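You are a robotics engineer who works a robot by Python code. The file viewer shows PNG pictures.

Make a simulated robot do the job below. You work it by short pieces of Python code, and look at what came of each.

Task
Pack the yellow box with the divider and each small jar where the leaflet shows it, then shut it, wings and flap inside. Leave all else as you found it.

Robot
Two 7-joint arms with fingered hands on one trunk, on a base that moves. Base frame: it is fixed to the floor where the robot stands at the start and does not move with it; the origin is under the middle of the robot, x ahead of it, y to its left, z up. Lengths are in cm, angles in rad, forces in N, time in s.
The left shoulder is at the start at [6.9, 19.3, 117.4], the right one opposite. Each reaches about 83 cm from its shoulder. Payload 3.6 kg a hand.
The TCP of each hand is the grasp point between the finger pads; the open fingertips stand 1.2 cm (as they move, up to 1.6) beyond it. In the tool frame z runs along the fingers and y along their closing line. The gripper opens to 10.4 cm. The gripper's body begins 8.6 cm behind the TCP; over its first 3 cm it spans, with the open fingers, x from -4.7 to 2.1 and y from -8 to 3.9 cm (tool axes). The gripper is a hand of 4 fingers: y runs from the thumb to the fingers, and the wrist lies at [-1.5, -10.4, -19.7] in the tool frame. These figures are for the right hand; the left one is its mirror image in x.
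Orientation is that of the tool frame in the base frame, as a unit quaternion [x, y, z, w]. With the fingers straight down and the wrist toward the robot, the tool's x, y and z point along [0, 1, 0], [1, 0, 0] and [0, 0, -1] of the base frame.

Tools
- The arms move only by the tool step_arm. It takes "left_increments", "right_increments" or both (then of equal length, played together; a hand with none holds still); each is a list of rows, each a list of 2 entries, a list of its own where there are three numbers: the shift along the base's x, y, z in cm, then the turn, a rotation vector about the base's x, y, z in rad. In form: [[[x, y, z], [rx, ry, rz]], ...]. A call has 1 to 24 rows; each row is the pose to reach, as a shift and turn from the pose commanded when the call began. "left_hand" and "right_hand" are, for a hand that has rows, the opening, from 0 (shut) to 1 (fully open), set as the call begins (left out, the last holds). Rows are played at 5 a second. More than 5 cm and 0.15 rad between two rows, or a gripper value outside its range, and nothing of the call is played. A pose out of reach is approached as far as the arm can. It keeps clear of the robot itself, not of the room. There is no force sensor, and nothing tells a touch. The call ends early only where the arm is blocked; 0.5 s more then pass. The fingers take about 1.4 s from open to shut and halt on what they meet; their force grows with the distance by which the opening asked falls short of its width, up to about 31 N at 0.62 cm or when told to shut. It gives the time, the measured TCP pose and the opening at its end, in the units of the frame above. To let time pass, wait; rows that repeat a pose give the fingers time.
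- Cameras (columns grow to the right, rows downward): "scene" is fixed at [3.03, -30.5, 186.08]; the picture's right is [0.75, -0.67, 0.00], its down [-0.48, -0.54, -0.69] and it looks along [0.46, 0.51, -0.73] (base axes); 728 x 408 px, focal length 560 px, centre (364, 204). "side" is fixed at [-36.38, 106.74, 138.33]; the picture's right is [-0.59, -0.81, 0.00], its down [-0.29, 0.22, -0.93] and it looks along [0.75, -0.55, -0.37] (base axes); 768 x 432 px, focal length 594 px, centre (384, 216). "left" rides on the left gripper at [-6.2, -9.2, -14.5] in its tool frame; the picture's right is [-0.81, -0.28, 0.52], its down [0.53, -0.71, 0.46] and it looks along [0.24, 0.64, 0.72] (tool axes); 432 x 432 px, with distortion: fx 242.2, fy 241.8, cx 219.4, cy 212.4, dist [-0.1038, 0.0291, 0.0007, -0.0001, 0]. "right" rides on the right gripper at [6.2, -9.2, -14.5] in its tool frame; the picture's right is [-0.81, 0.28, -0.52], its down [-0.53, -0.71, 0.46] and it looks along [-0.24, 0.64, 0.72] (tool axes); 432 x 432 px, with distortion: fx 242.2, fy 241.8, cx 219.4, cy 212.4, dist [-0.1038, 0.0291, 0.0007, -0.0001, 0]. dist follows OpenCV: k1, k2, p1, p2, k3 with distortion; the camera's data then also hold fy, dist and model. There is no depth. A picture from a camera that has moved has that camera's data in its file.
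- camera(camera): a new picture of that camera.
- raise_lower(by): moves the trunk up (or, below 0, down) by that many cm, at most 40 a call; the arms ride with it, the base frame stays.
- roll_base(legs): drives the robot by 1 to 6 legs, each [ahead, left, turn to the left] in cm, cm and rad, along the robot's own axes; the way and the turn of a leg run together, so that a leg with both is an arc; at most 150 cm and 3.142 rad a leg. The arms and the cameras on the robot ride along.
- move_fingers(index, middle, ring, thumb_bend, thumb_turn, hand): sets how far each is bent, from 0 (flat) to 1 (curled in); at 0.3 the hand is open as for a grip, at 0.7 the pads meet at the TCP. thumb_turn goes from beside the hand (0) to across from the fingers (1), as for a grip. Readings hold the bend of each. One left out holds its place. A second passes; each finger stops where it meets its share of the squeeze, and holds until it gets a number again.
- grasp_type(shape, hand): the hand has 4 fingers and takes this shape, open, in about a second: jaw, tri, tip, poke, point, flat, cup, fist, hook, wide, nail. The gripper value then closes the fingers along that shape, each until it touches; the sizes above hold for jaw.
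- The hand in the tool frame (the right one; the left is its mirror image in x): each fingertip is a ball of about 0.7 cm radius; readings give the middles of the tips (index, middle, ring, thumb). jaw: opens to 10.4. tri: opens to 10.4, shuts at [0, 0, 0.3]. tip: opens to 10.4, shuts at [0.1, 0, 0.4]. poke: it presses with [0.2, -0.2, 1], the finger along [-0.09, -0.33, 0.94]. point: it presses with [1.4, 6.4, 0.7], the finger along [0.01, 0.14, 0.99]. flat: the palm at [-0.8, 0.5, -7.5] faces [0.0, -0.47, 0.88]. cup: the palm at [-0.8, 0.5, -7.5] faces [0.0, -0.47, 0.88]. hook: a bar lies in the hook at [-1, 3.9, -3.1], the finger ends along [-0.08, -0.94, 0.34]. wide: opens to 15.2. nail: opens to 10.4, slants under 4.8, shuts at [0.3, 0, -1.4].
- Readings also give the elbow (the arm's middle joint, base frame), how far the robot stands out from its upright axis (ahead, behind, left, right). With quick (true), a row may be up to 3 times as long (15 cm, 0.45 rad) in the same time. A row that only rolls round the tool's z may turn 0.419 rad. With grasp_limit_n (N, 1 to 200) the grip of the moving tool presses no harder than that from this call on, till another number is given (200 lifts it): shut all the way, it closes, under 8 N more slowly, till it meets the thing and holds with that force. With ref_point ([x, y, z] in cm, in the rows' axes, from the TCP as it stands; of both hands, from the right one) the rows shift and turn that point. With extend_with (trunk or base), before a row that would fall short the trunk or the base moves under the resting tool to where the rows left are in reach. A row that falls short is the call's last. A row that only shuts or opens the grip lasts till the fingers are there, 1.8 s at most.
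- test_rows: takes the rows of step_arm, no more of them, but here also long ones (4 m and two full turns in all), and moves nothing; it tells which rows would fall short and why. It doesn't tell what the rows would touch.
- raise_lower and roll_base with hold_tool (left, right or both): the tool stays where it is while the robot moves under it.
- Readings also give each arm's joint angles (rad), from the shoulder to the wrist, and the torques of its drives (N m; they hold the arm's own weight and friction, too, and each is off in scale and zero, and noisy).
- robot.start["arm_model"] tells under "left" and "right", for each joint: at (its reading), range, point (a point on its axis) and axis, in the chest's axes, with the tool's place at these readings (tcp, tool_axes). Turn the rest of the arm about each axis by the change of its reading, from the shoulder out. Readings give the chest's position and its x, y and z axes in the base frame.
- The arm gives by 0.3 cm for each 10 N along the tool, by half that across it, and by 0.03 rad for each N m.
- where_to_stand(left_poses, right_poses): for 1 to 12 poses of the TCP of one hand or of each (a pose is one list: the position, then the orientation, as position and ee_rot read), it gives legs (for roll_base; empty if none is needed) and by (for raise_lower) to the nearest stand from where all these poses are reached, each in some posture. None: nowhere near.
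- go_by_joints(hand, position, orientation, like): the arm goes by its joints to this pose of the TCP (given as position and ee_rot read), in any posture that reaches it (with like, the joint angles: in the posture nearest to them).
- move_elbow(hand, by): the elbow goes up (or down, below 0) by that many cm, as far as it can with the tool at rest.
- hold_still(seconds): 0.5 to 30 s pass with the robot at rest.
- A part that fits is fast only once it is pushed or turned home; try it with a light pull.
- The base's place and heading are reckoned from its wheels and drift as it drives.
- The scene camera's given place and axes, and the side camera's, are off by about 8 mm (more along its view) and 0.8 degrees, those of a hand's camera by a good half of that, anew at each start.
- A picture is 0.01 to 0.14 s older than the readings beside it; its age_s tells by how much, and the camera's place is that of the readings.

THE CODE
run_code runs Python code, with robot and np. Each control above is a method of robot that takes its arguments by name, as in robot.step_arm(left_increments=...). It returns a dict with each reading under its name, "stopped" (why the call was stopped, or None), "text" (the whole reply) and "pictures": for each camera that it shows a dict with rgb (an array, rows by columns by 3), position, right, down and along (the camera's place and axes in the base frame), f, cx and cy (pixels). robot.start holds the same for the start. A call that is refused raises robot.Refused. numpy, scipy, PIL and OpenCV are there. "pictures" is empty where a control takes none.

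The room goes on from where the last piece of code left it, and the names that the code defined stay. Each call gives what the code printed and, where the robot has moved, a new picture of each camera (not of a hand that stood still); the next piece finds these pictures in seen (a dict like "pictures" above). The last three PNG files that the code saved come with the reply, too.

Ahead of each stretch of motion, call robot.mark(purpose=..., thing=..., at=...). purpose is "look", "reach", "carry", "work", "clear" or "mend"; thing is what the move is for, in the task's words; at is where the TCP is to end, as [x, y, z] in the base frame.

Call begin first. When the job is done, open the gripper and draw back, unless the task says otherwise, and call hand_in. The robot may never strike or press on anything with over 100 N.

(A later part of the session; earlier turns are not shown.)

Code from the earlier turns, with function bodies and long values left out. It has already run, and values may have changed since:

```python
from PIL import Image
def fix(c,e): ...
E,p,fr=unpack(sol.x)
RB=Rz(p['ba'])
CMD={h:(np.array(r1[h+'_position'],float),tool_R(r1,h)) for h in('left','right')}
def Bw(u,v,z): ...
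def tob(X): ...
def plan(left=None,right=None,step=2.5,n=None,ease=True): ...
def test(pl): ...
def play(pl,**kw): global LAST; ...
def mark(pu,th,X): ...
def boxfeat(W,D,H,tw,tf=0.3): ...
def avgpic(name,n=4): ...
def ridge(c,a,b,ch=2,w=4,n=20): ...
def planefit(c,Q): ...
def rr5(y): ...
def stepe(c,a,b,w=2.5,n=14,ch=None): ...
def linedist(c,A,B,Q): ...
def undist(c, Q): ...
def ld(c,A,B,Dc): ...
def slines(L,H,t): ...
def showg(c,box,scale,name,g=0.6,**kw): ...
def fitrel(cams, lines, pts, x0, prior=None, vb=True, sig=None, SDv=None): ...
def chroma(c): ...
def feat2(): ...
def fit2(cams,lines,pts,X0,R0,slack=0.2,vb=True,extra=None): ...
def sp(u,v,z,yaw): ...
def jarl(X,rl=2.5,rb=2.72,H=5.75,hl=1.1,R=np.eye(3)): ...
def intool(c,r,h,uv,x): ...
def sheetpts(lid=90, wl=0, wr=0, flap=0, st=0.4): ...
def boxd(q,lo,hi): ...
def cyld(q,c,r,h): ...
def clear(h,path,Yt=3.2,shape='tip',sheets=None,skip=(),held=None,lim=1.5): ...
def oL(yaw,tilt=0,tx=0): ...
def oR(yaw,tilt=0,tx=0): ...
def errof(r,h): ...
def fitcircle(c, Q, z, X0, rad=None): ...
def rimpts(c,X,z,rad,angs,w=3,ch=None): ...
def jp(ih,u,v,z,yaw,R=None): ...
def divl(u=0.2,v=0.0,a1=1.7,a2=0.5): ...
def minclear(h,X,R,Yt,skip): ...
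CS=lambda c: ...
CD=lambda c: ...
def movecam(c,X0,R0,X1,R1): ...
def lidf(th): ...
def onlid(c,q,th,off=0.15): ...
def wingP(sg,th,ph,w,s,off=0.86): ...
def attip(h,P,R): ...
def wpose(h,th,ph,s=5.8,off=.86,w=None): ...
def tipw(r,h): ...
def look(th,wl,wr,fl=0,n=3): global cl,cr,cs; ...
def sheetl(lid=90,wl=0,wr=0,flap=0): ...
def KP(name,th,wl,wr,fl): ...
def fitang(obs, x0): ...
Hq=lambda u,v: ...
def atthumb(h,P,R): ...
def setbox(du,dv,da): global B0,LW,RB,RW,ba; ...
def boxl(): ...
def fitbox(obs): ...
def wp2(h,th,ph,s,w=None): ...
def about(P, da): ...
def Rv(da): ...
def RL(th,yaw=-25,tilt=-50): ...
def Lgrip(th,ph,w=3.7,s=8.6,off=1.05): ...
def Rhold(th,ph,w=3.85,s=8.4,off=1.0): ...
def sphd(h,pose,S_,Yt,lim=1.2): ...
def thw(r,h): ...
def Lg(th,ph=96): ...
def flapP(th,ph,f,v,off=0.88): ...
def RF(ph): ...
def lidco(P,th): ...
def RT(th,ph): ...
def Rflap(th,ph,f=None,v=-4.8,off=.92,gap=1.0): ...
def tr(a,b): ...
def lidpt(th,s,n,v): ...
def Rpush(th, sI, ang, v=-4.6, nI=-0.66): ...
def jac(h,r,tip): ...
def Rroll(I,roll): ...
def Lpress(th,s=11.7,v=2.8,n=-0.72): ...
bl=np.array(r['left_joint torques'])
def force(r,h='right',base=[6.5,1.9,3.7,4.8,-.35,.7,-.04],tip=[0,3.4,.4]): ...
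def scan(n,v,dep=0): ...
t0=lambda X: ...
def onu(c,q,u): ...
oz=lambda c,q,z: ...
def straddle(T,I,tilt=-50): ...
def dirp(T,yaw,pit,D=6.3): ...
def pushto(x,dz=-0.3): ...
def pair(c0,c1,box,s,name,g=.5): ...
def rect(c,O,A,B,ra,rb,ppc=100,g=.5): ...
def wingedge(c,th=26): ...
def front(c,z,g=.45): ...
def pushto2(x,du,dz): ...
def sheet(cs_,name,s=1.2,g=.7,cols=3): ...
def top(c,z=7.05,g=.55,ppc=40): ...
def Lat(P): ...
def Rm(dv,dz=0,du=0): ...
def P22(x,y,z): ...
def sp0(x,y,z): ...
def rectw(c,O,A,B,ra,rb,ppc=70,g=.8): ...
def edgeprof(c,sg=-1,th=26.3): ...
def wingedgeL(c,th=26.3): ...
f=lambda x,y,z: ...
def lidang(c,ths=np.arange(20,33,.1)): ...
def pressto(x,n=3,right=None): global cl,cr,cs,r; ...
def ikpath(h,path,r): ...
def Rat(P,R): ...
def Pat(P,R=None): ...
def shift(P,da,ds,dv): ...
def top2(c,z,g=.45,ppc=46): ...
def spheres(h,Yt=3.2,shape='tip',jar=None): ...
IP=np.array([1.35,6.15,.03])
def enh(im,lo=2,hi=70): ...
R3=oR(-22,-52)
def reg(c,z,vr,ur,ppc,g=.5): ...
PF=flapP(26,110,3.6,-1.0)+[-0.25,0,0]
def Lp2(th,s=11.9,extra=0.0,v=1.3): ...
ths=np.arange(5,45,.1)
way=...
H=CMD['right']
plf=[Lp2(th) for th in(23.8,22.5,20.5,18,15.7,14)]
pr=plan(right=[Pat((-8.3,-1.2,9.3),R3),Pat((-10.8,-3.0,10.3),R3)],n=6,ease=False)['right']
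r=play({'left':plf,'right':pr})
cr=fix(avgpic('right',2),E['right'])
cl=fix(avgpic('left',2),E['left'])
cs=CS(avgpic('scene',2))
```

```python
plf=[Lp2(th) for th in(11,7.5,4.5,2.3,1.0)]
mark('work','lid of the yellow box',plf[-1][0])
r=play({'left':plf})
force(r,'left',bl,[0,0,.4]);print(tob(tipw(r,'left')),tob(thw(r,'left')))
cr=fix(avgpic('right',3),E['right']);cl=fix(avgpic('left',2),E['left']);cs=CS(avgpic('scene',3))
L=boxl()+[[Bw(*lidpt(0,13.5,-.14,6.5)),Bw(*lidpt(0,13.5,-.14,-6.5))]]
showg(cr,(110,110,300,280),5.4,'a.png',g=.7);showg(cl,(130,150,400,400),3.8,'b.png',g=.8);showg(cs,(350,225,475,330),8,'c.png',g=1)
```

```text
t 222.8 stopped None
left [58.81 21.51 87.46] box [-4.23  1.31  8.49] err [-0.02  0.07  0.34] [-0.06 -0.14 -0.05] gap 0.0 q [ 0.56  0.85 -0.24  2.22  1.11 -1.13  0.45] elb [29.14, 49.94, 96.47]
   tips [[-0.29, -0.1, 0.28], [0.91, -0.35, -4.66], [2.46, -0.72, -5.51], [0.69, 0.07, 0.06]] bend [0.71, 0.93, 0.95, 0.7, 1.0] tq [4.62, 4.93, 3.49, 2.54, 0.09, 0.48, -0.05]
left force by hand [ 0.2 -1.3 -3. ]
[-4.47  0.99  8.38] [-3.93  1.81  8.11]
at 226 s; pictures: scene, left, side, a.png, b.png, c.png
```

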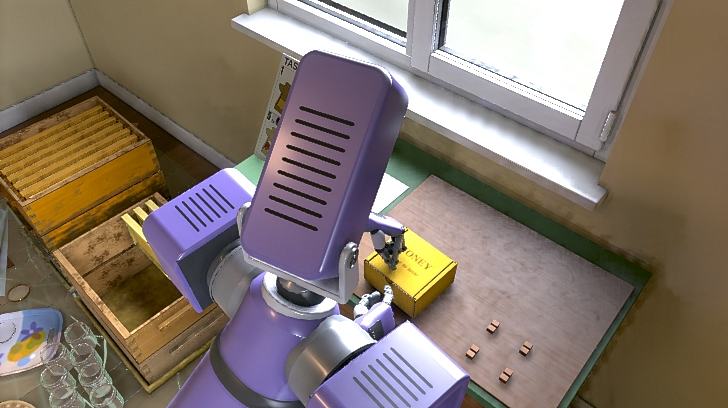

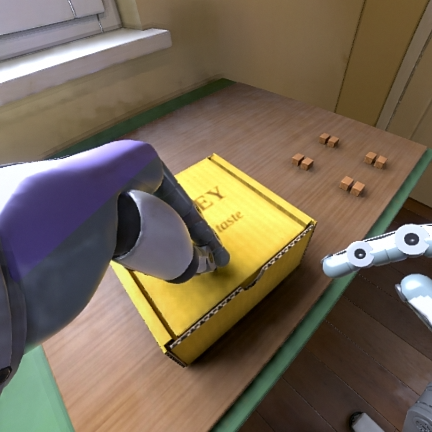

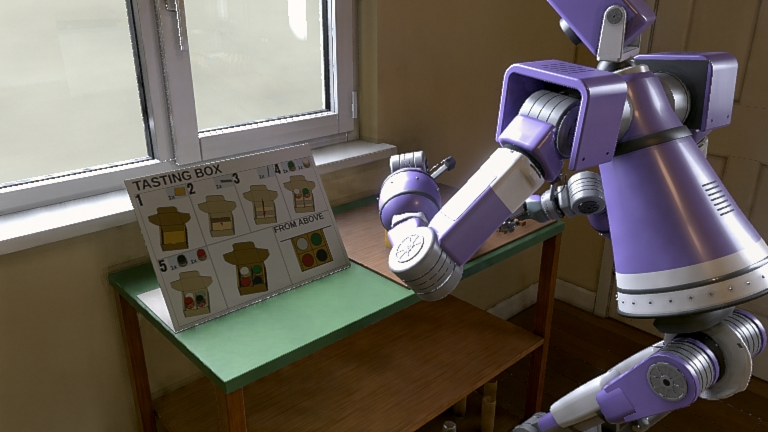

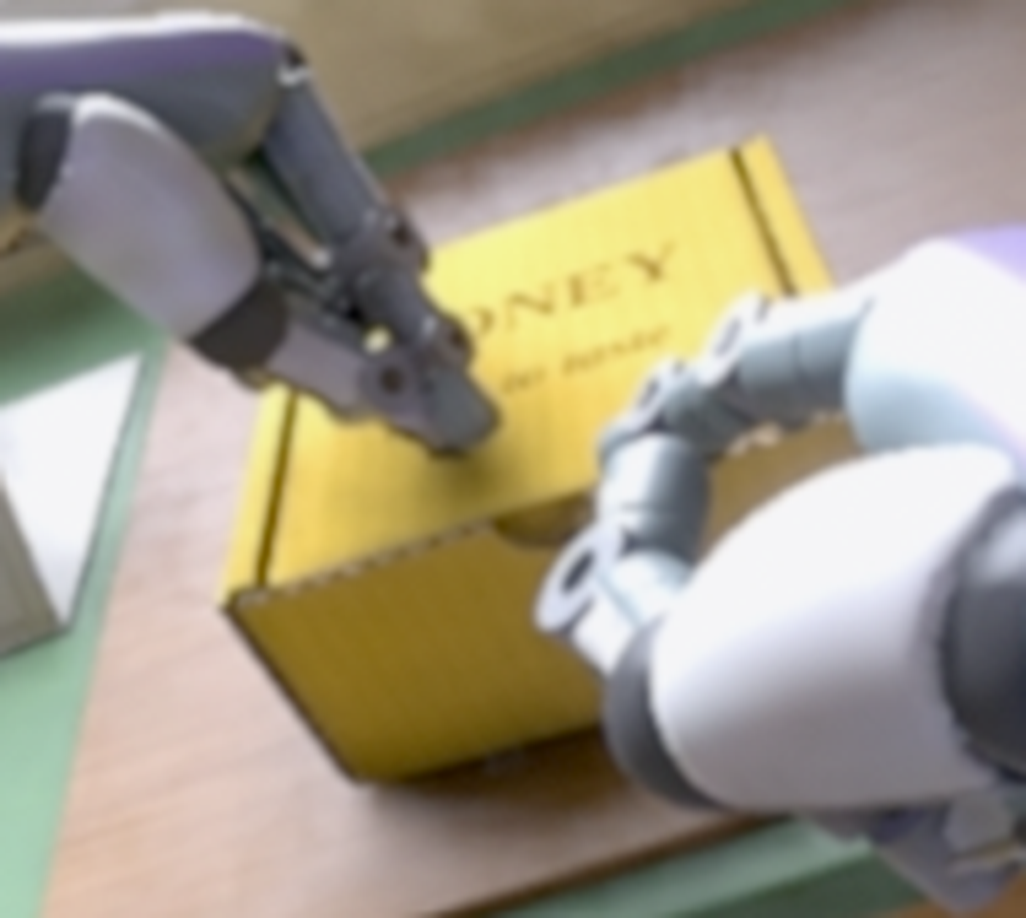

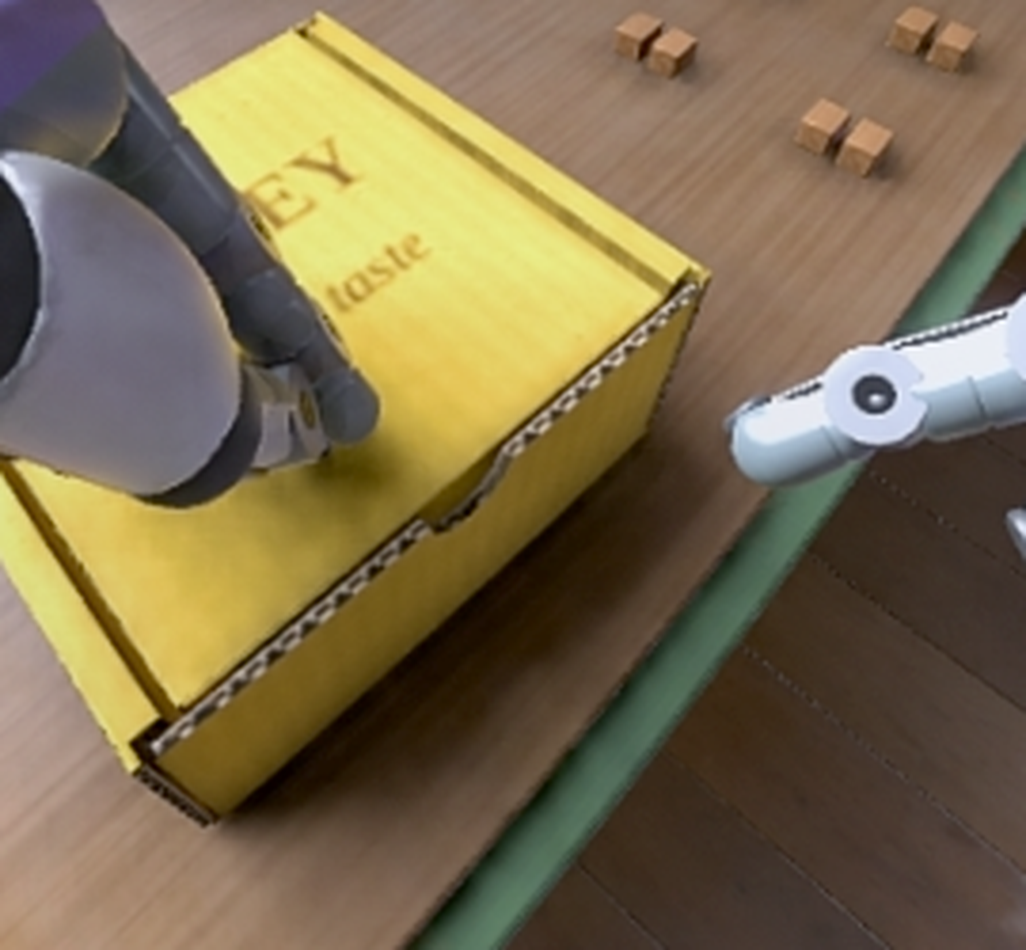

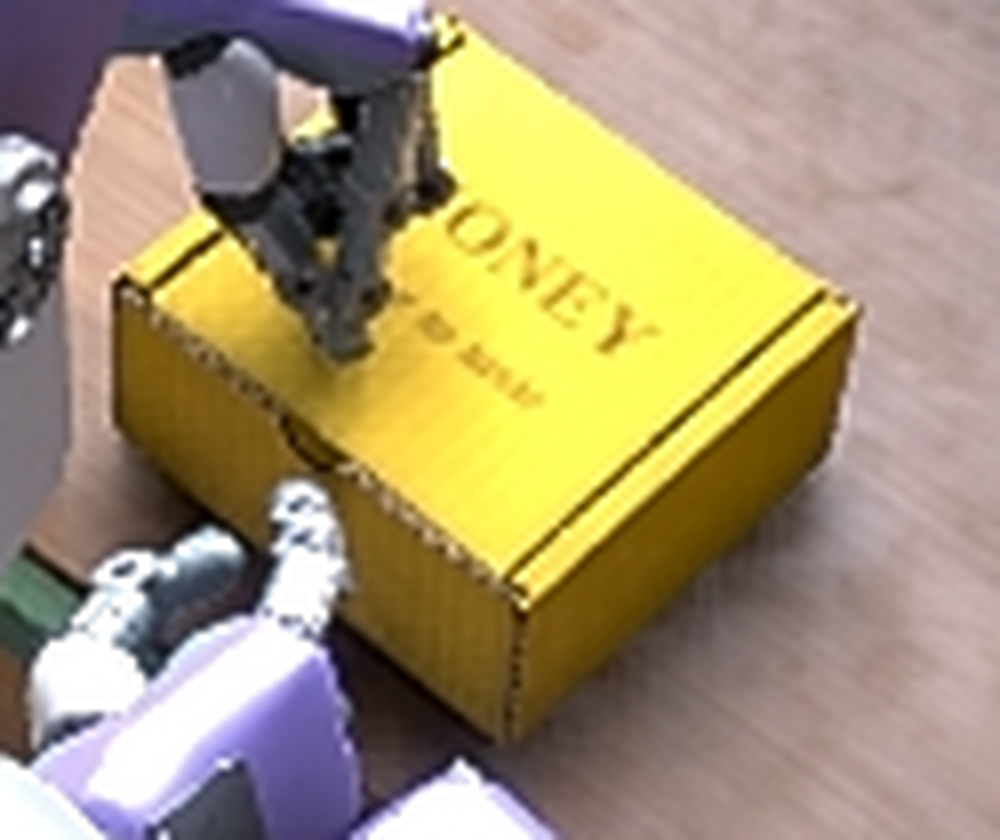

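```python
import inspect
for h in ('left','right'):
    print(h, CMD[h][0], tob(CMD[h][0]))
    print(CMD[h][1])
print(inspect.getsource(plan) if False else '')
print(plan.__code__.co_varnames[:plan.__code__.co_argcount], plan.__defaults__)
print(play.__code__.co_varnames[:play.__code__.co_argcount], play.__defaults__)
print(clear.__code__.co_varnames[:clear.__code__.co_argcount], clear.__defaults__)
print(RB, Bw(0,0,0))
from PIL import Image
Image.fromarray(seen['scene']['rgb']).resize((1456,816),Image.LANCZOS).save('a.png')
Image.fromarray(seen['side']['rgb']).resize((1536,864),Image.LANCZOS).save('b.png')
```

```text
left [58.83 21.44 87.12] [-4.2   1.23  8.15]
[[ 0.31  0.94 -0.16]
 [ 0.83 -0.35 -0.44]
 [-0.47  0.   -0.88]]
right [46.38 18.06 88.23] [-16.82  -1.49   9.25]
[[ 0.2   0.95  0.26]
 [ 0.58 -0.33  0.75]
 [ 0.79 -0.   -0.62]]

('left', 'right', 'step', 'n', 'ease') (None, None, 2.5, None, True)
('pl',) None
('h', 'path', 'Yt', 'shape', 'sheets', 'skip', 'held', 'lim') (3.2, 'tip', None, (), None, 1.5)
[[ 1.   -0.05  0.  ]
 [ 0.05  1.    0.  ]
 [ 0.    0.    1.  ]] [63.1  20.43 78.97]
at 226 s; pictures: a.png, b.png
```

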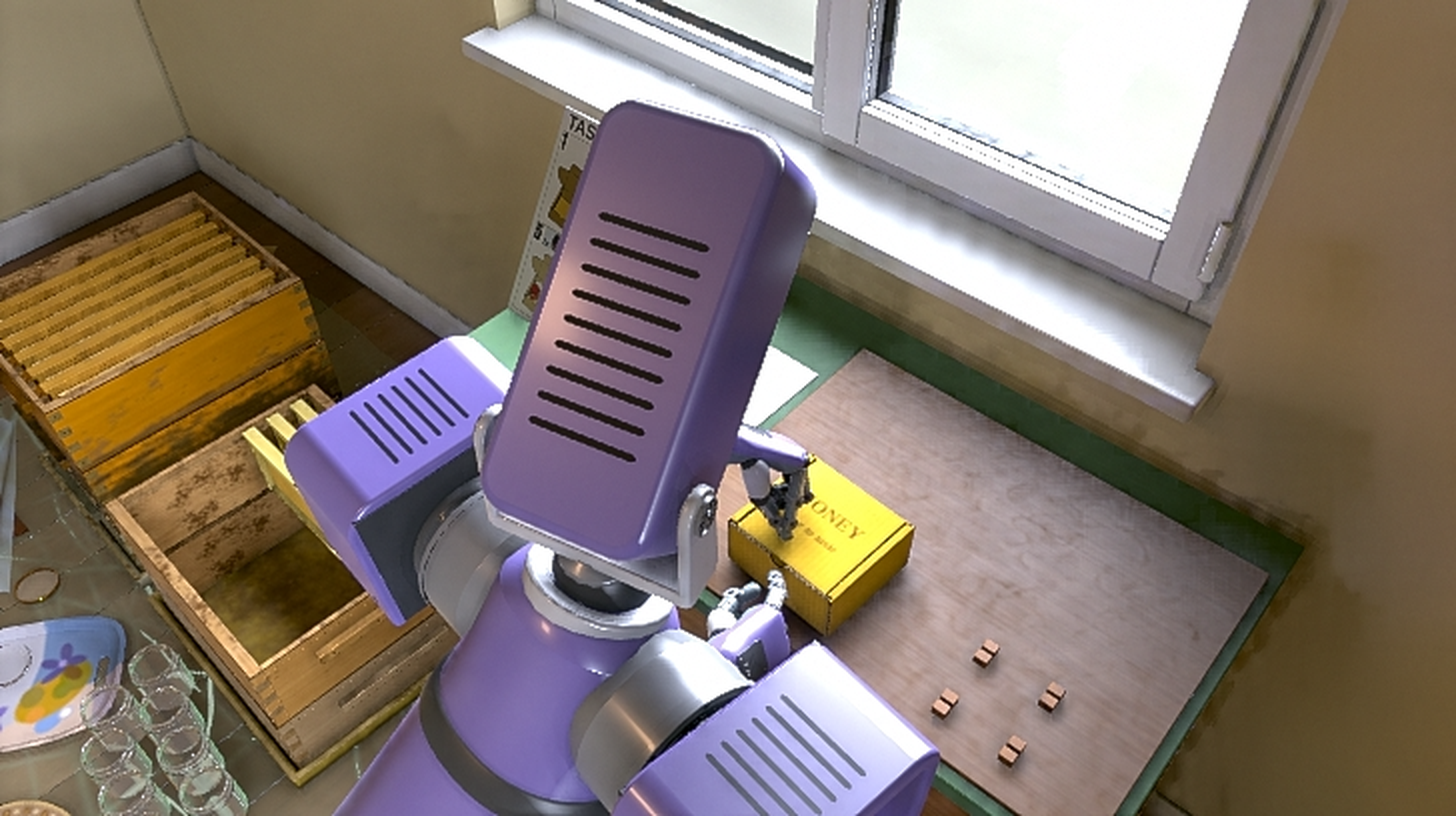

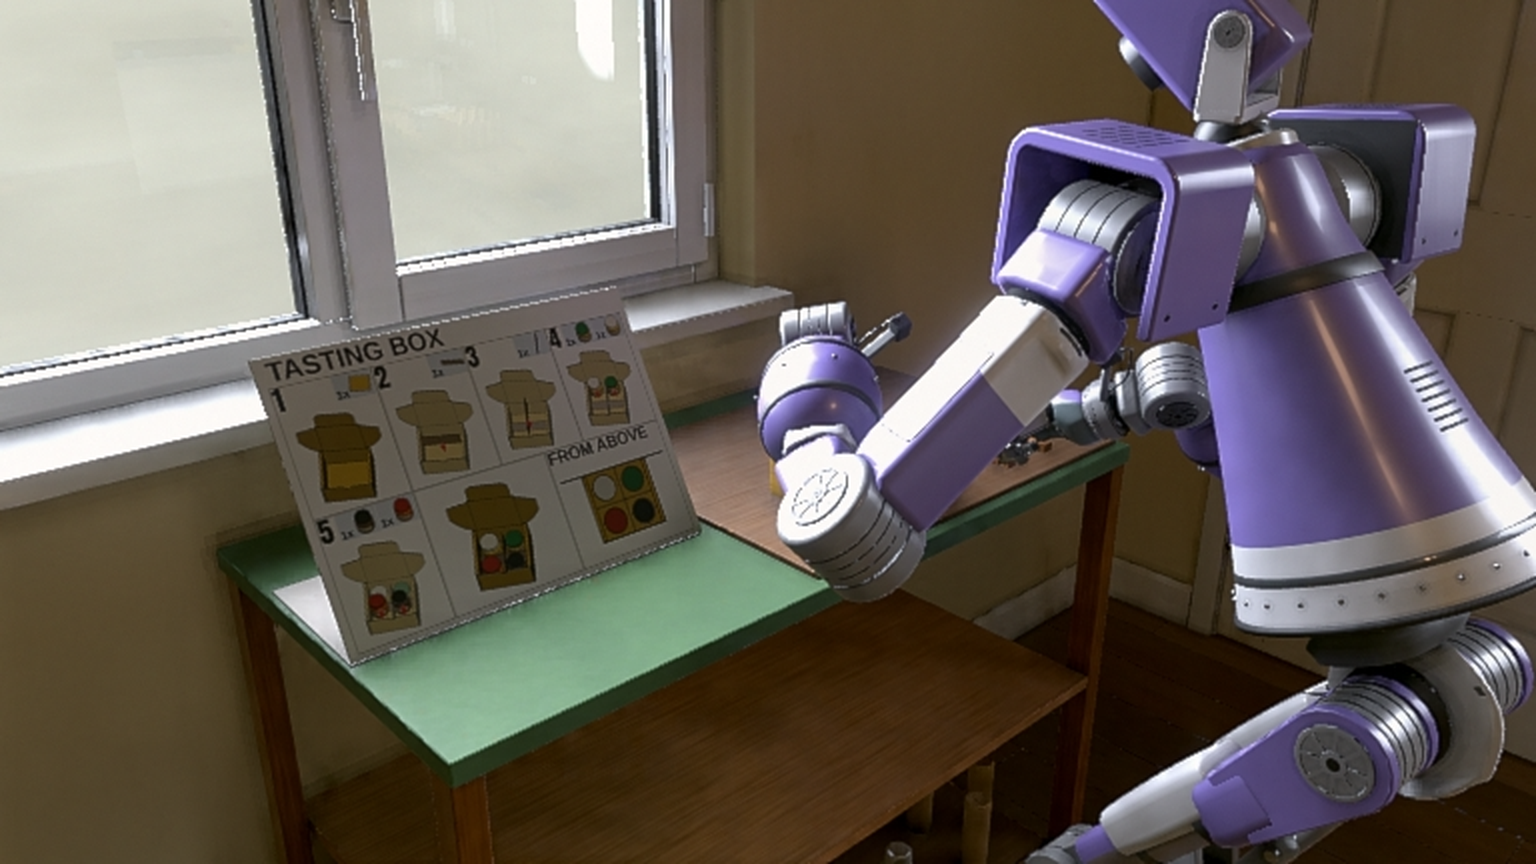

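```python
ref_r=avgpic('right',4); ref_s=avgpic('scene',4)
XL,RL=CMD['left']
X1=XL+np.array([0,0,5.0]); X2=XL+np.array([-1.5,2.0,9.0])
pl=plan(left=[(X1,RL),(X2,RL)],n=6)
print(test(pl))
mark('clear','yellow box lid',X2)
r=play(pl)
print(r['text'][:900])
now_r=avgpic('right',4); now_s=avgpic('scene',4)
def rgb(p): return p['rgb'] if isinstance(p,dict) else p
A=np.concatenate([rgb(ref_r),rgb(now_r)],1).astype(np.uint8)
Image.fromarray(A).resize((1728,864),Image.LANCZOS).save('a.png')
B=np.concatenate([rgb(ref_s)[200:330,345:475],rgb(now_s)[200:330,345:475]],1).astype(np.uint8)
Image.fromarray(B).resize((1560,780),Image.LANCZOS).save('b.png')
```

```text
every row is in reach
left fingertips at the last pose, as now bent (base frame): [[57.1, 23.2, 96.1], [58.0, 26.5, 100.0], [58.3, 28.3, 100.0], [57.6, 24.0, 95.9]]
None
t 232.2 stopped None
left [57.28 23.43 96.24] box [-5.65  3.3  17.27] err [-0.05 -0.01  0.12] [-0.13 -0.18  0.06] gap 0.0 q [ 0.65  0.98 -0.07  2.35  1.32 -1.26  0.58] elb [30.6, 53.34, 100.79]
   tips [[-0.29, -0.1, 0.28], [0.91, -0.35, -4.66], [2.46, -0.72, -5.51], [0.68, 0.05, 0.15]] bend [0.71, 0.93, 0.95, 0.7, 1.0] tq [5.92, 5.85, 4.03, 1.87, 0.2, 0.65, 0.05]
time_s: 232.2
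left_position: [57.28, 23.43, 96.24]
left_ee_rot: [0.797, 0.554, -0.198, 0.14]
left_finger_gap: 0.0
left_shape: tip
left_bend: [0.71, 0.93, 0.95, 0.7, 1.0]
left_fingertips: [[-0.29, -0.1, 0.28], [0.91, -0.35, -4.66], [2.46, -0.72, -5.51], [0.68, 0.05, 0.15]]
left_joint angles: [0.649, 0.984, -0.068, 2.351, 1.321, -1.265, 0.583]
left_joint torques: [5.92, 5.85, 4.03, 1.87, 0.2, 0.65, 0.05]
left_elbow: [30.6, 53.34, 100.79]
right_position: [46.41, 18.16, 88.19]
right_ee_rot: [0.73, 0.523, 0.357, -0.255]
right_finger_gap: 0.0
right_shape: point
right_bend: [0.28, 1.0, 1.0, 0.98, 0.87]
right_fingertips: [[1.38, 6.27, 0.0], [-1.05, -0.71, -5.82], [-2.47, -1.01, -6.29], [1.77, 3.16, -2.62]]
right_joint angles: [0.403, 0.337, -1.227, 2.449, -0.658, -1.288, 1.819]
right_joint torques: [1.87, -1.58, 0.64, 5.63, -0.73, 0.63, -0.06]
right_elbow: [23.2, -18.71, 86.88]
left joints allow
at 235 s; pictures: scene, left, side, a.png, b.png
```

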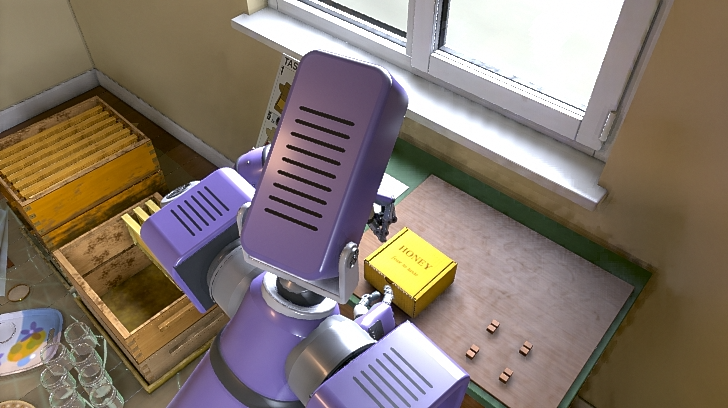

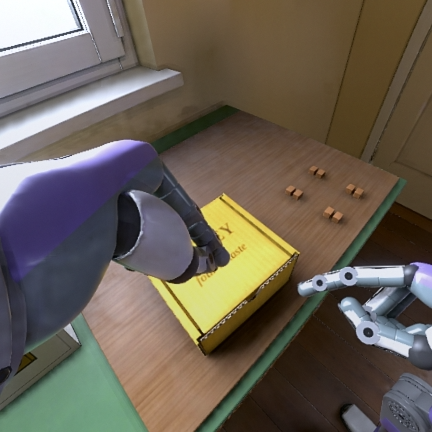

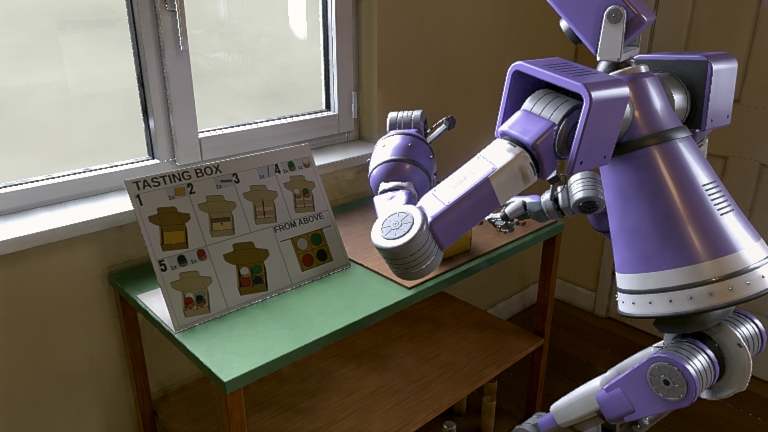

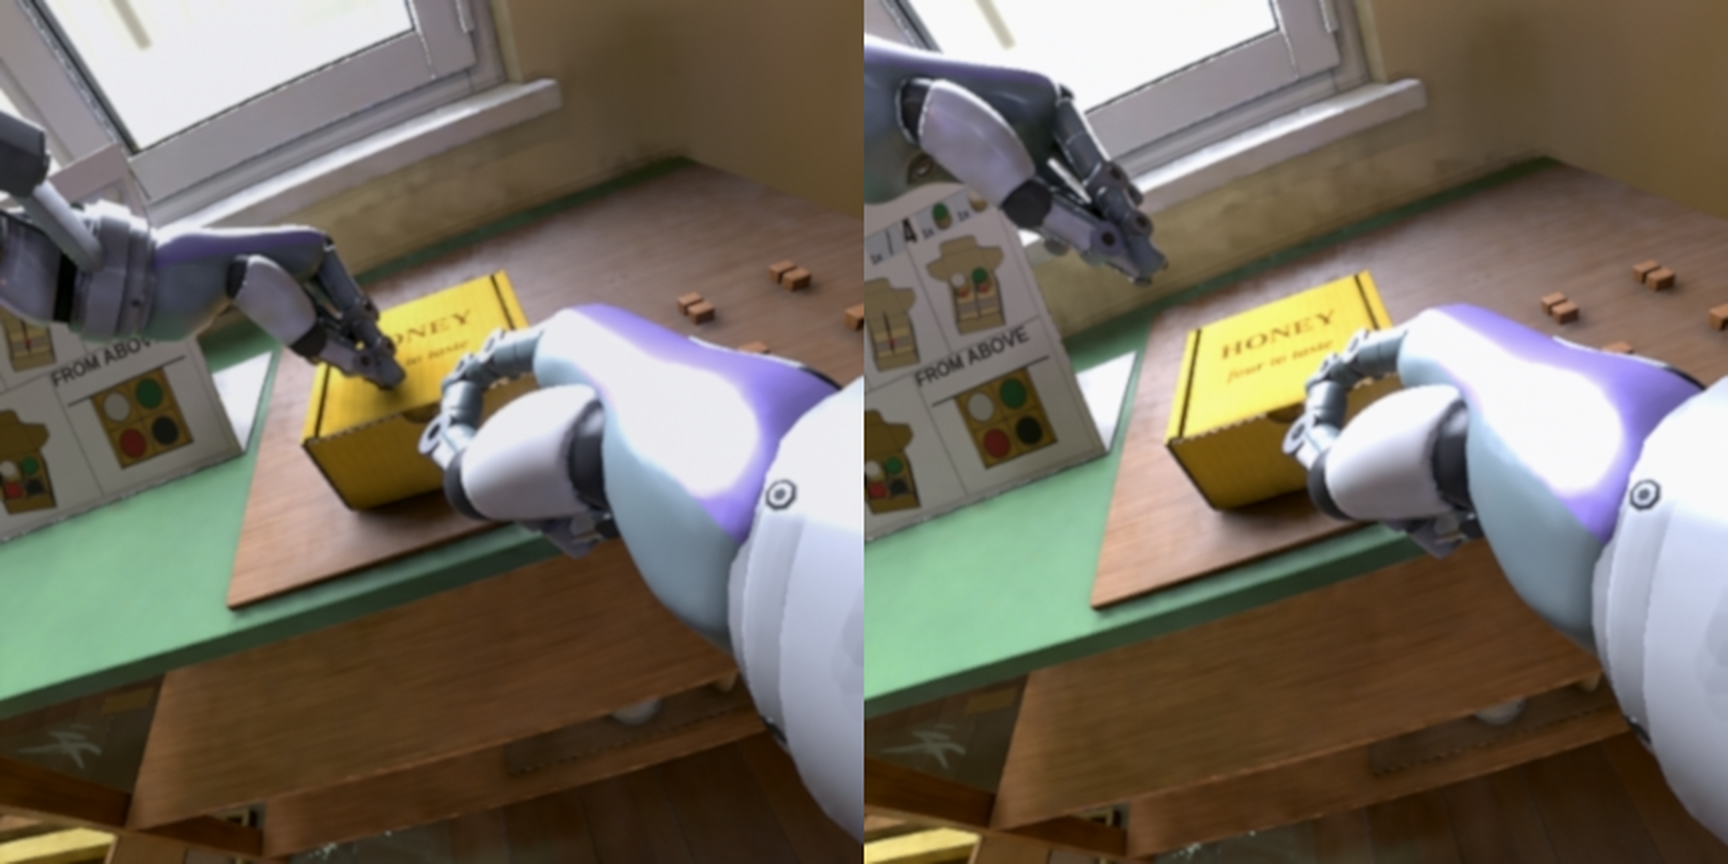

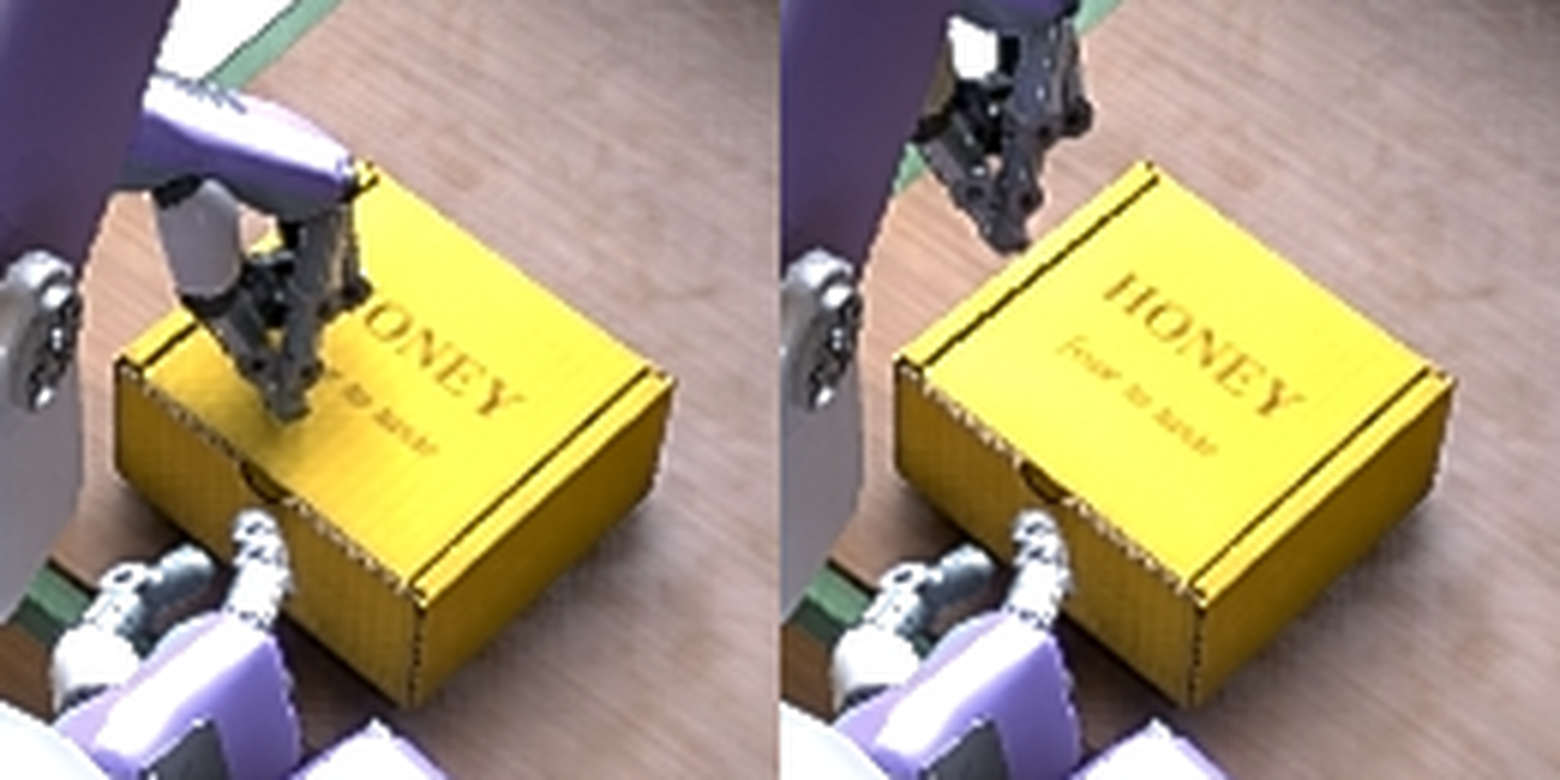

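```python
from scipy.spatial.transform import Rotation as Rot
XL,RL=CMD['left']; XR,RR=CMD['right']
print(r['text'][900:2500])
for dR,ang in (([-2,-10,8],-0.45),([-3,-14,8],-0.6),([0,-8,8],-0.3)):
    RR2=Rot.from_rotvec([0,0,ang]).as_matrix()@RR
    pl=plan(left=[(XL+np.array([-4,5,5.]),RL)],right=[(XR+np.array(dR,float),RR2)],n=8)
    print(dR,ang); test(pl)
```

```text
a turn about the tool's z of: [3.665, -2.269]
trunk travel left (down, up): [-40.7, 12.9]
robot x, y, heading: [17.7, 7.73, 0.001]
stands out: [45.6, 26.0, 53.0, 34.4]
chest position: [22.86, 7.96, 118.28]
chest axes: [[0.8855, 0.0001, -0.4646], [-0.0002, 1.0, -0.0001], [0.4646, 0.0001, 0.8855]]
[-2, -10, 8] -0.45
right hand would fall short: row 3, 4, 5, 6, 7, 8 (row 3: joint 4 at its end (1 is at the shoulder); short by 2.0 cm and 0.052 rad; no clear posture reaches the last pose from here; it does with the base -7.1 cm ahead and -7.1 to the left; with extend_with the robot looks for a place from which the rows are in reach)
left fingertips at the last pose, as now bent (base frame): [[53.1, 28.2, 101.1], [54.0, 31.5, 105.0], [54.3, 33.3, 105.0], [53.5, 29.1, 100.9]]
right fingertips at the last pose, as now bent (base frame): [[49.4, 4.3, 97.3], [40.2, 5.0, 99.0], [39.0, 4.3, 98.1], [45.8, 5.3, 99.3]]
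[-3, -14, 8] -0.6
right hand would fall short: row 2, 3, 4, 5, 6, 7, 8 (row 2: joint 4 at its end (1 is at the shoulder); short by 0.9 cm and 0.017 rad; no clear posture reaches the last pose from here; it does with the base -7.1 cm ahead and -7.1 to the left; with extend_with the robot looks for a place from which the rows are in reach)
left fingertips at the last pose, as now bent (base frame): [[53.1, 28.2, 101.1], [54.0, 31.5, 105.0], [54.3, 33.3, 105.0], [53.5, 29.1, 100.9]]
right fingertips at the last pose, as now bent (base frame): [[47.8, -0.4, 97.3], [38.7, 1.6, 99.0], [37.5, 1.1, 98.1], [44.4, 1.1, 99.3]]
[0, -8, 8] -0.3
right hand would fall short: row 3, 4, 5, 6, 7, 8 (row 3: joint 4 at its end (1 is at the shoulder); short by 1.7 cm and 0.035 rad; no clear posture reaches the last pose from here; it does with the base -7.1 cm ahead and -7.1 to the left; with extend_with the robot looks for a place from which the rows are in reach)
left fingertips at the last pose, as now bent (base frame): [[53.1, 28.2, 101.1], [54.0, 31.5, 105.0], [54.3, 33.3, 105.0], [53.5, 29.1, 100.9]]
right fingertips at the last pose, as now bent (base frame): [[51.9, 7.1, 97.3], [42.7, 6.4, 99.0], [41.7, 5.5, 98.1], [48.2, 7.5, 99.3]]
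at 238 s; pictures: scene, side
```

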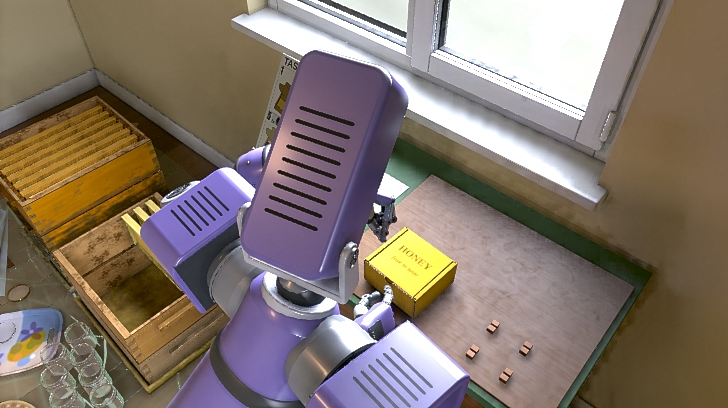

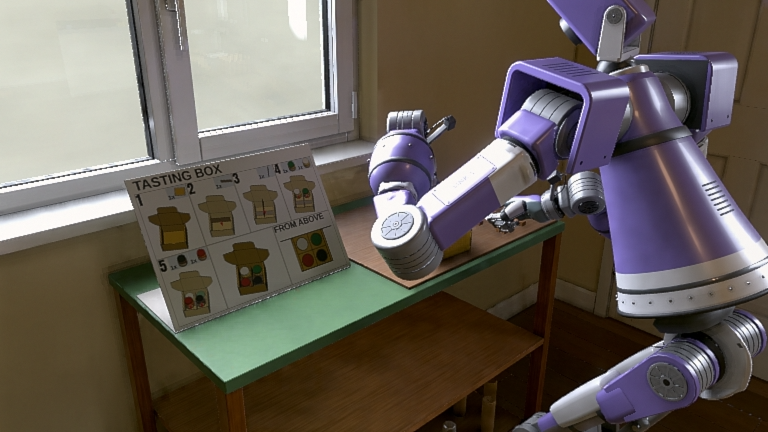

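```python
mark('clear','yellow box',XR+np.array([-12,-5,0.]))
r=robot.roll_base(legs=[[-12,-5,0]])
print(r['stopped'], r['left_position'], r['right_position'], r['robot x, y, heading'] if 'robot x, y, heading' in r else '')
if r['stopped'] is None:
    r=robot.grasp_type(shape='jaw',hand='right')
    print(r['stopped'])
    r=robot.step_arm(left_increments=[[[-0.3,0.5,0.8],[0,0,0]],[[-0.9,1.3,2.0],[0,0,0]],[[-1.5,2.2,3.2],[0,0,0]],[[-1.9,2.8,3.8],[0,0,0]],[[-2,3,4],[0,0,0]]],left_hand=1.0)
    print(r['text'][:1500])
now_s=avgpic('scene',4)
Image.fromarray(rgb(now_s)[180:400,330:560].astype(np.uint8)).resize((1150,1100),Image.LANCZOS).save('b.png')
```

```text
None [45.54, 18.79, 96.36] [34.6, 13.35, 88.21] [6.14, 3.07, 0.002]
None
time_s: 243.0
left_position: [43.51, 21.57, 100.26]
left_ee_rot: [0.796, 0.554, -0.198, 0.139]
left_finger_gap: 10.38
left_shape: tip
left_bend: [0.3, 0.93, 0.95, 0.33, 0.97]
left_fingertips: [[-0.01, 5.81, 0.35], [0.91, -0.35, -4.66], [2.46, -0.72, -5.51], [0.03, -5.82, 0.31]]
left_joint angles: [0.552, 1.079, 0.171, 2.381, 1.51, -1.306, 0.562]
left_joint torques: [5.3, 6.81, 4.24, 1.03, 0.17, 0.68, 0.08]
left_elbow: [16.5, 49.99, 103.26]
right_position: [34.59, 13.34, 88.19]
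right_ee_rot: [0.731, 0.523, 0.357, -0.255]
right_finger_gap: 10.12
right_shape: jaw
right_bend: [0.31, 0.3, 0.3, 0.31, 0.97]
right_fingertips: [[0.6, 5.9, 0.27], [-1.12, 5.94, 0.42], [-2.71, 5.93, 0.04], [0.04, -5.99, 0.2]]
right_joint angles: [0.401, 0.335, -1.227, 2.449, -0.658, -1.29, 1.819]
right_joint torques: [1.69, -1.81, 1.14, 5.65, -0.68, 0.73, -0.02]
right_elbow: [11.28, -23.95, 87.08]
left joints allow a turn about the tool's z of: [3.491, -2.269]
trunk travel left (down, up): [-40.7, 12.9]
robot x, y, heading: [6.09, 3.05, 0.002]
stands out: [44.0, 26.0, 54.8, 34.4]
chest position: [11.03, 3.06, 118.22]
chest axes: [[0.8855, 0.0011, -0.4646], [-0.0012, 1.0, 0.0], [0.4646, 0.0006, 0.8855]]
at 243 s; pictures: scene, right, left, side, b.png
```

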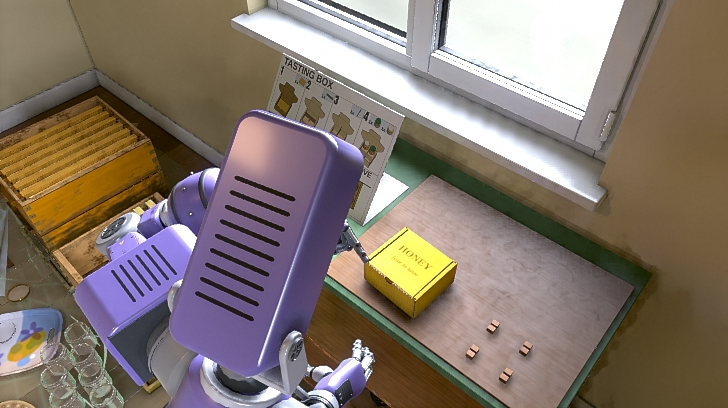

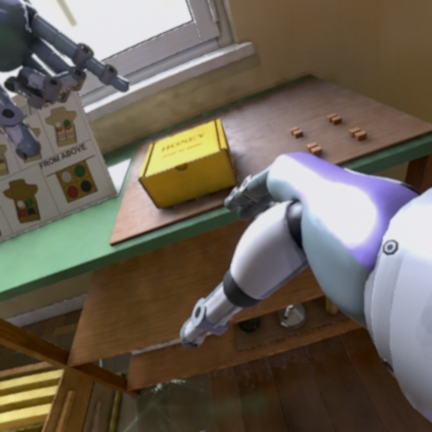

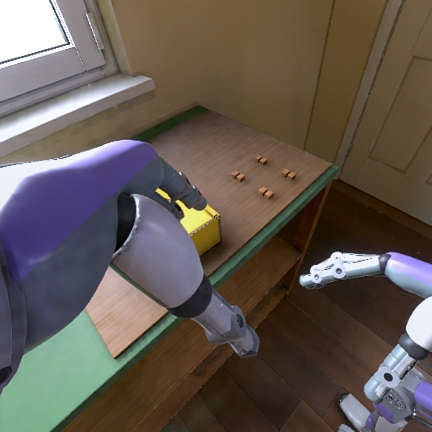

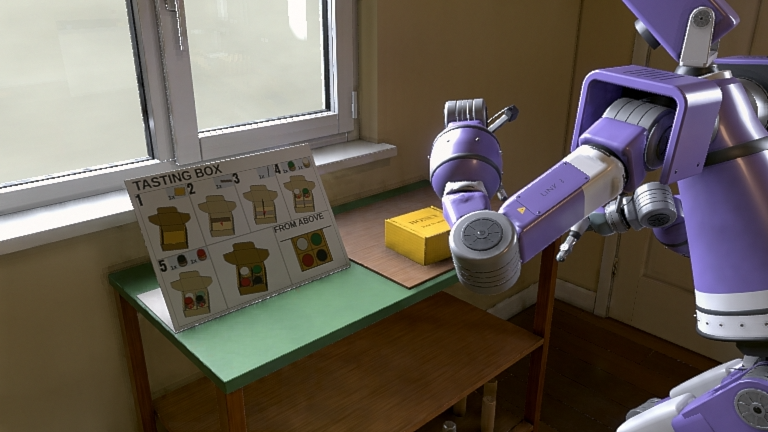

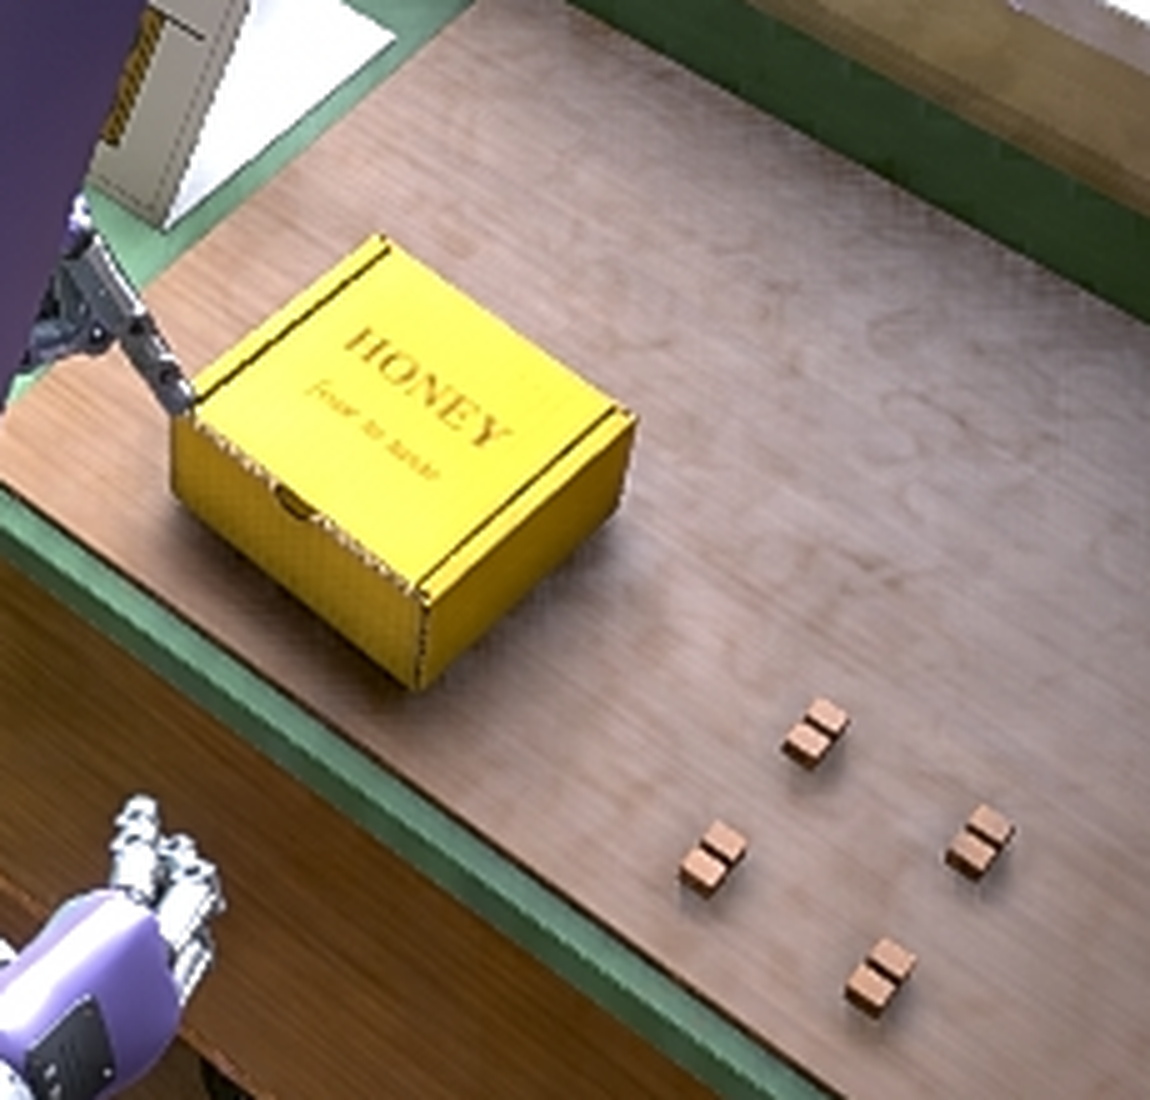

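Request:
hand_in()

```text
Handed in.
```

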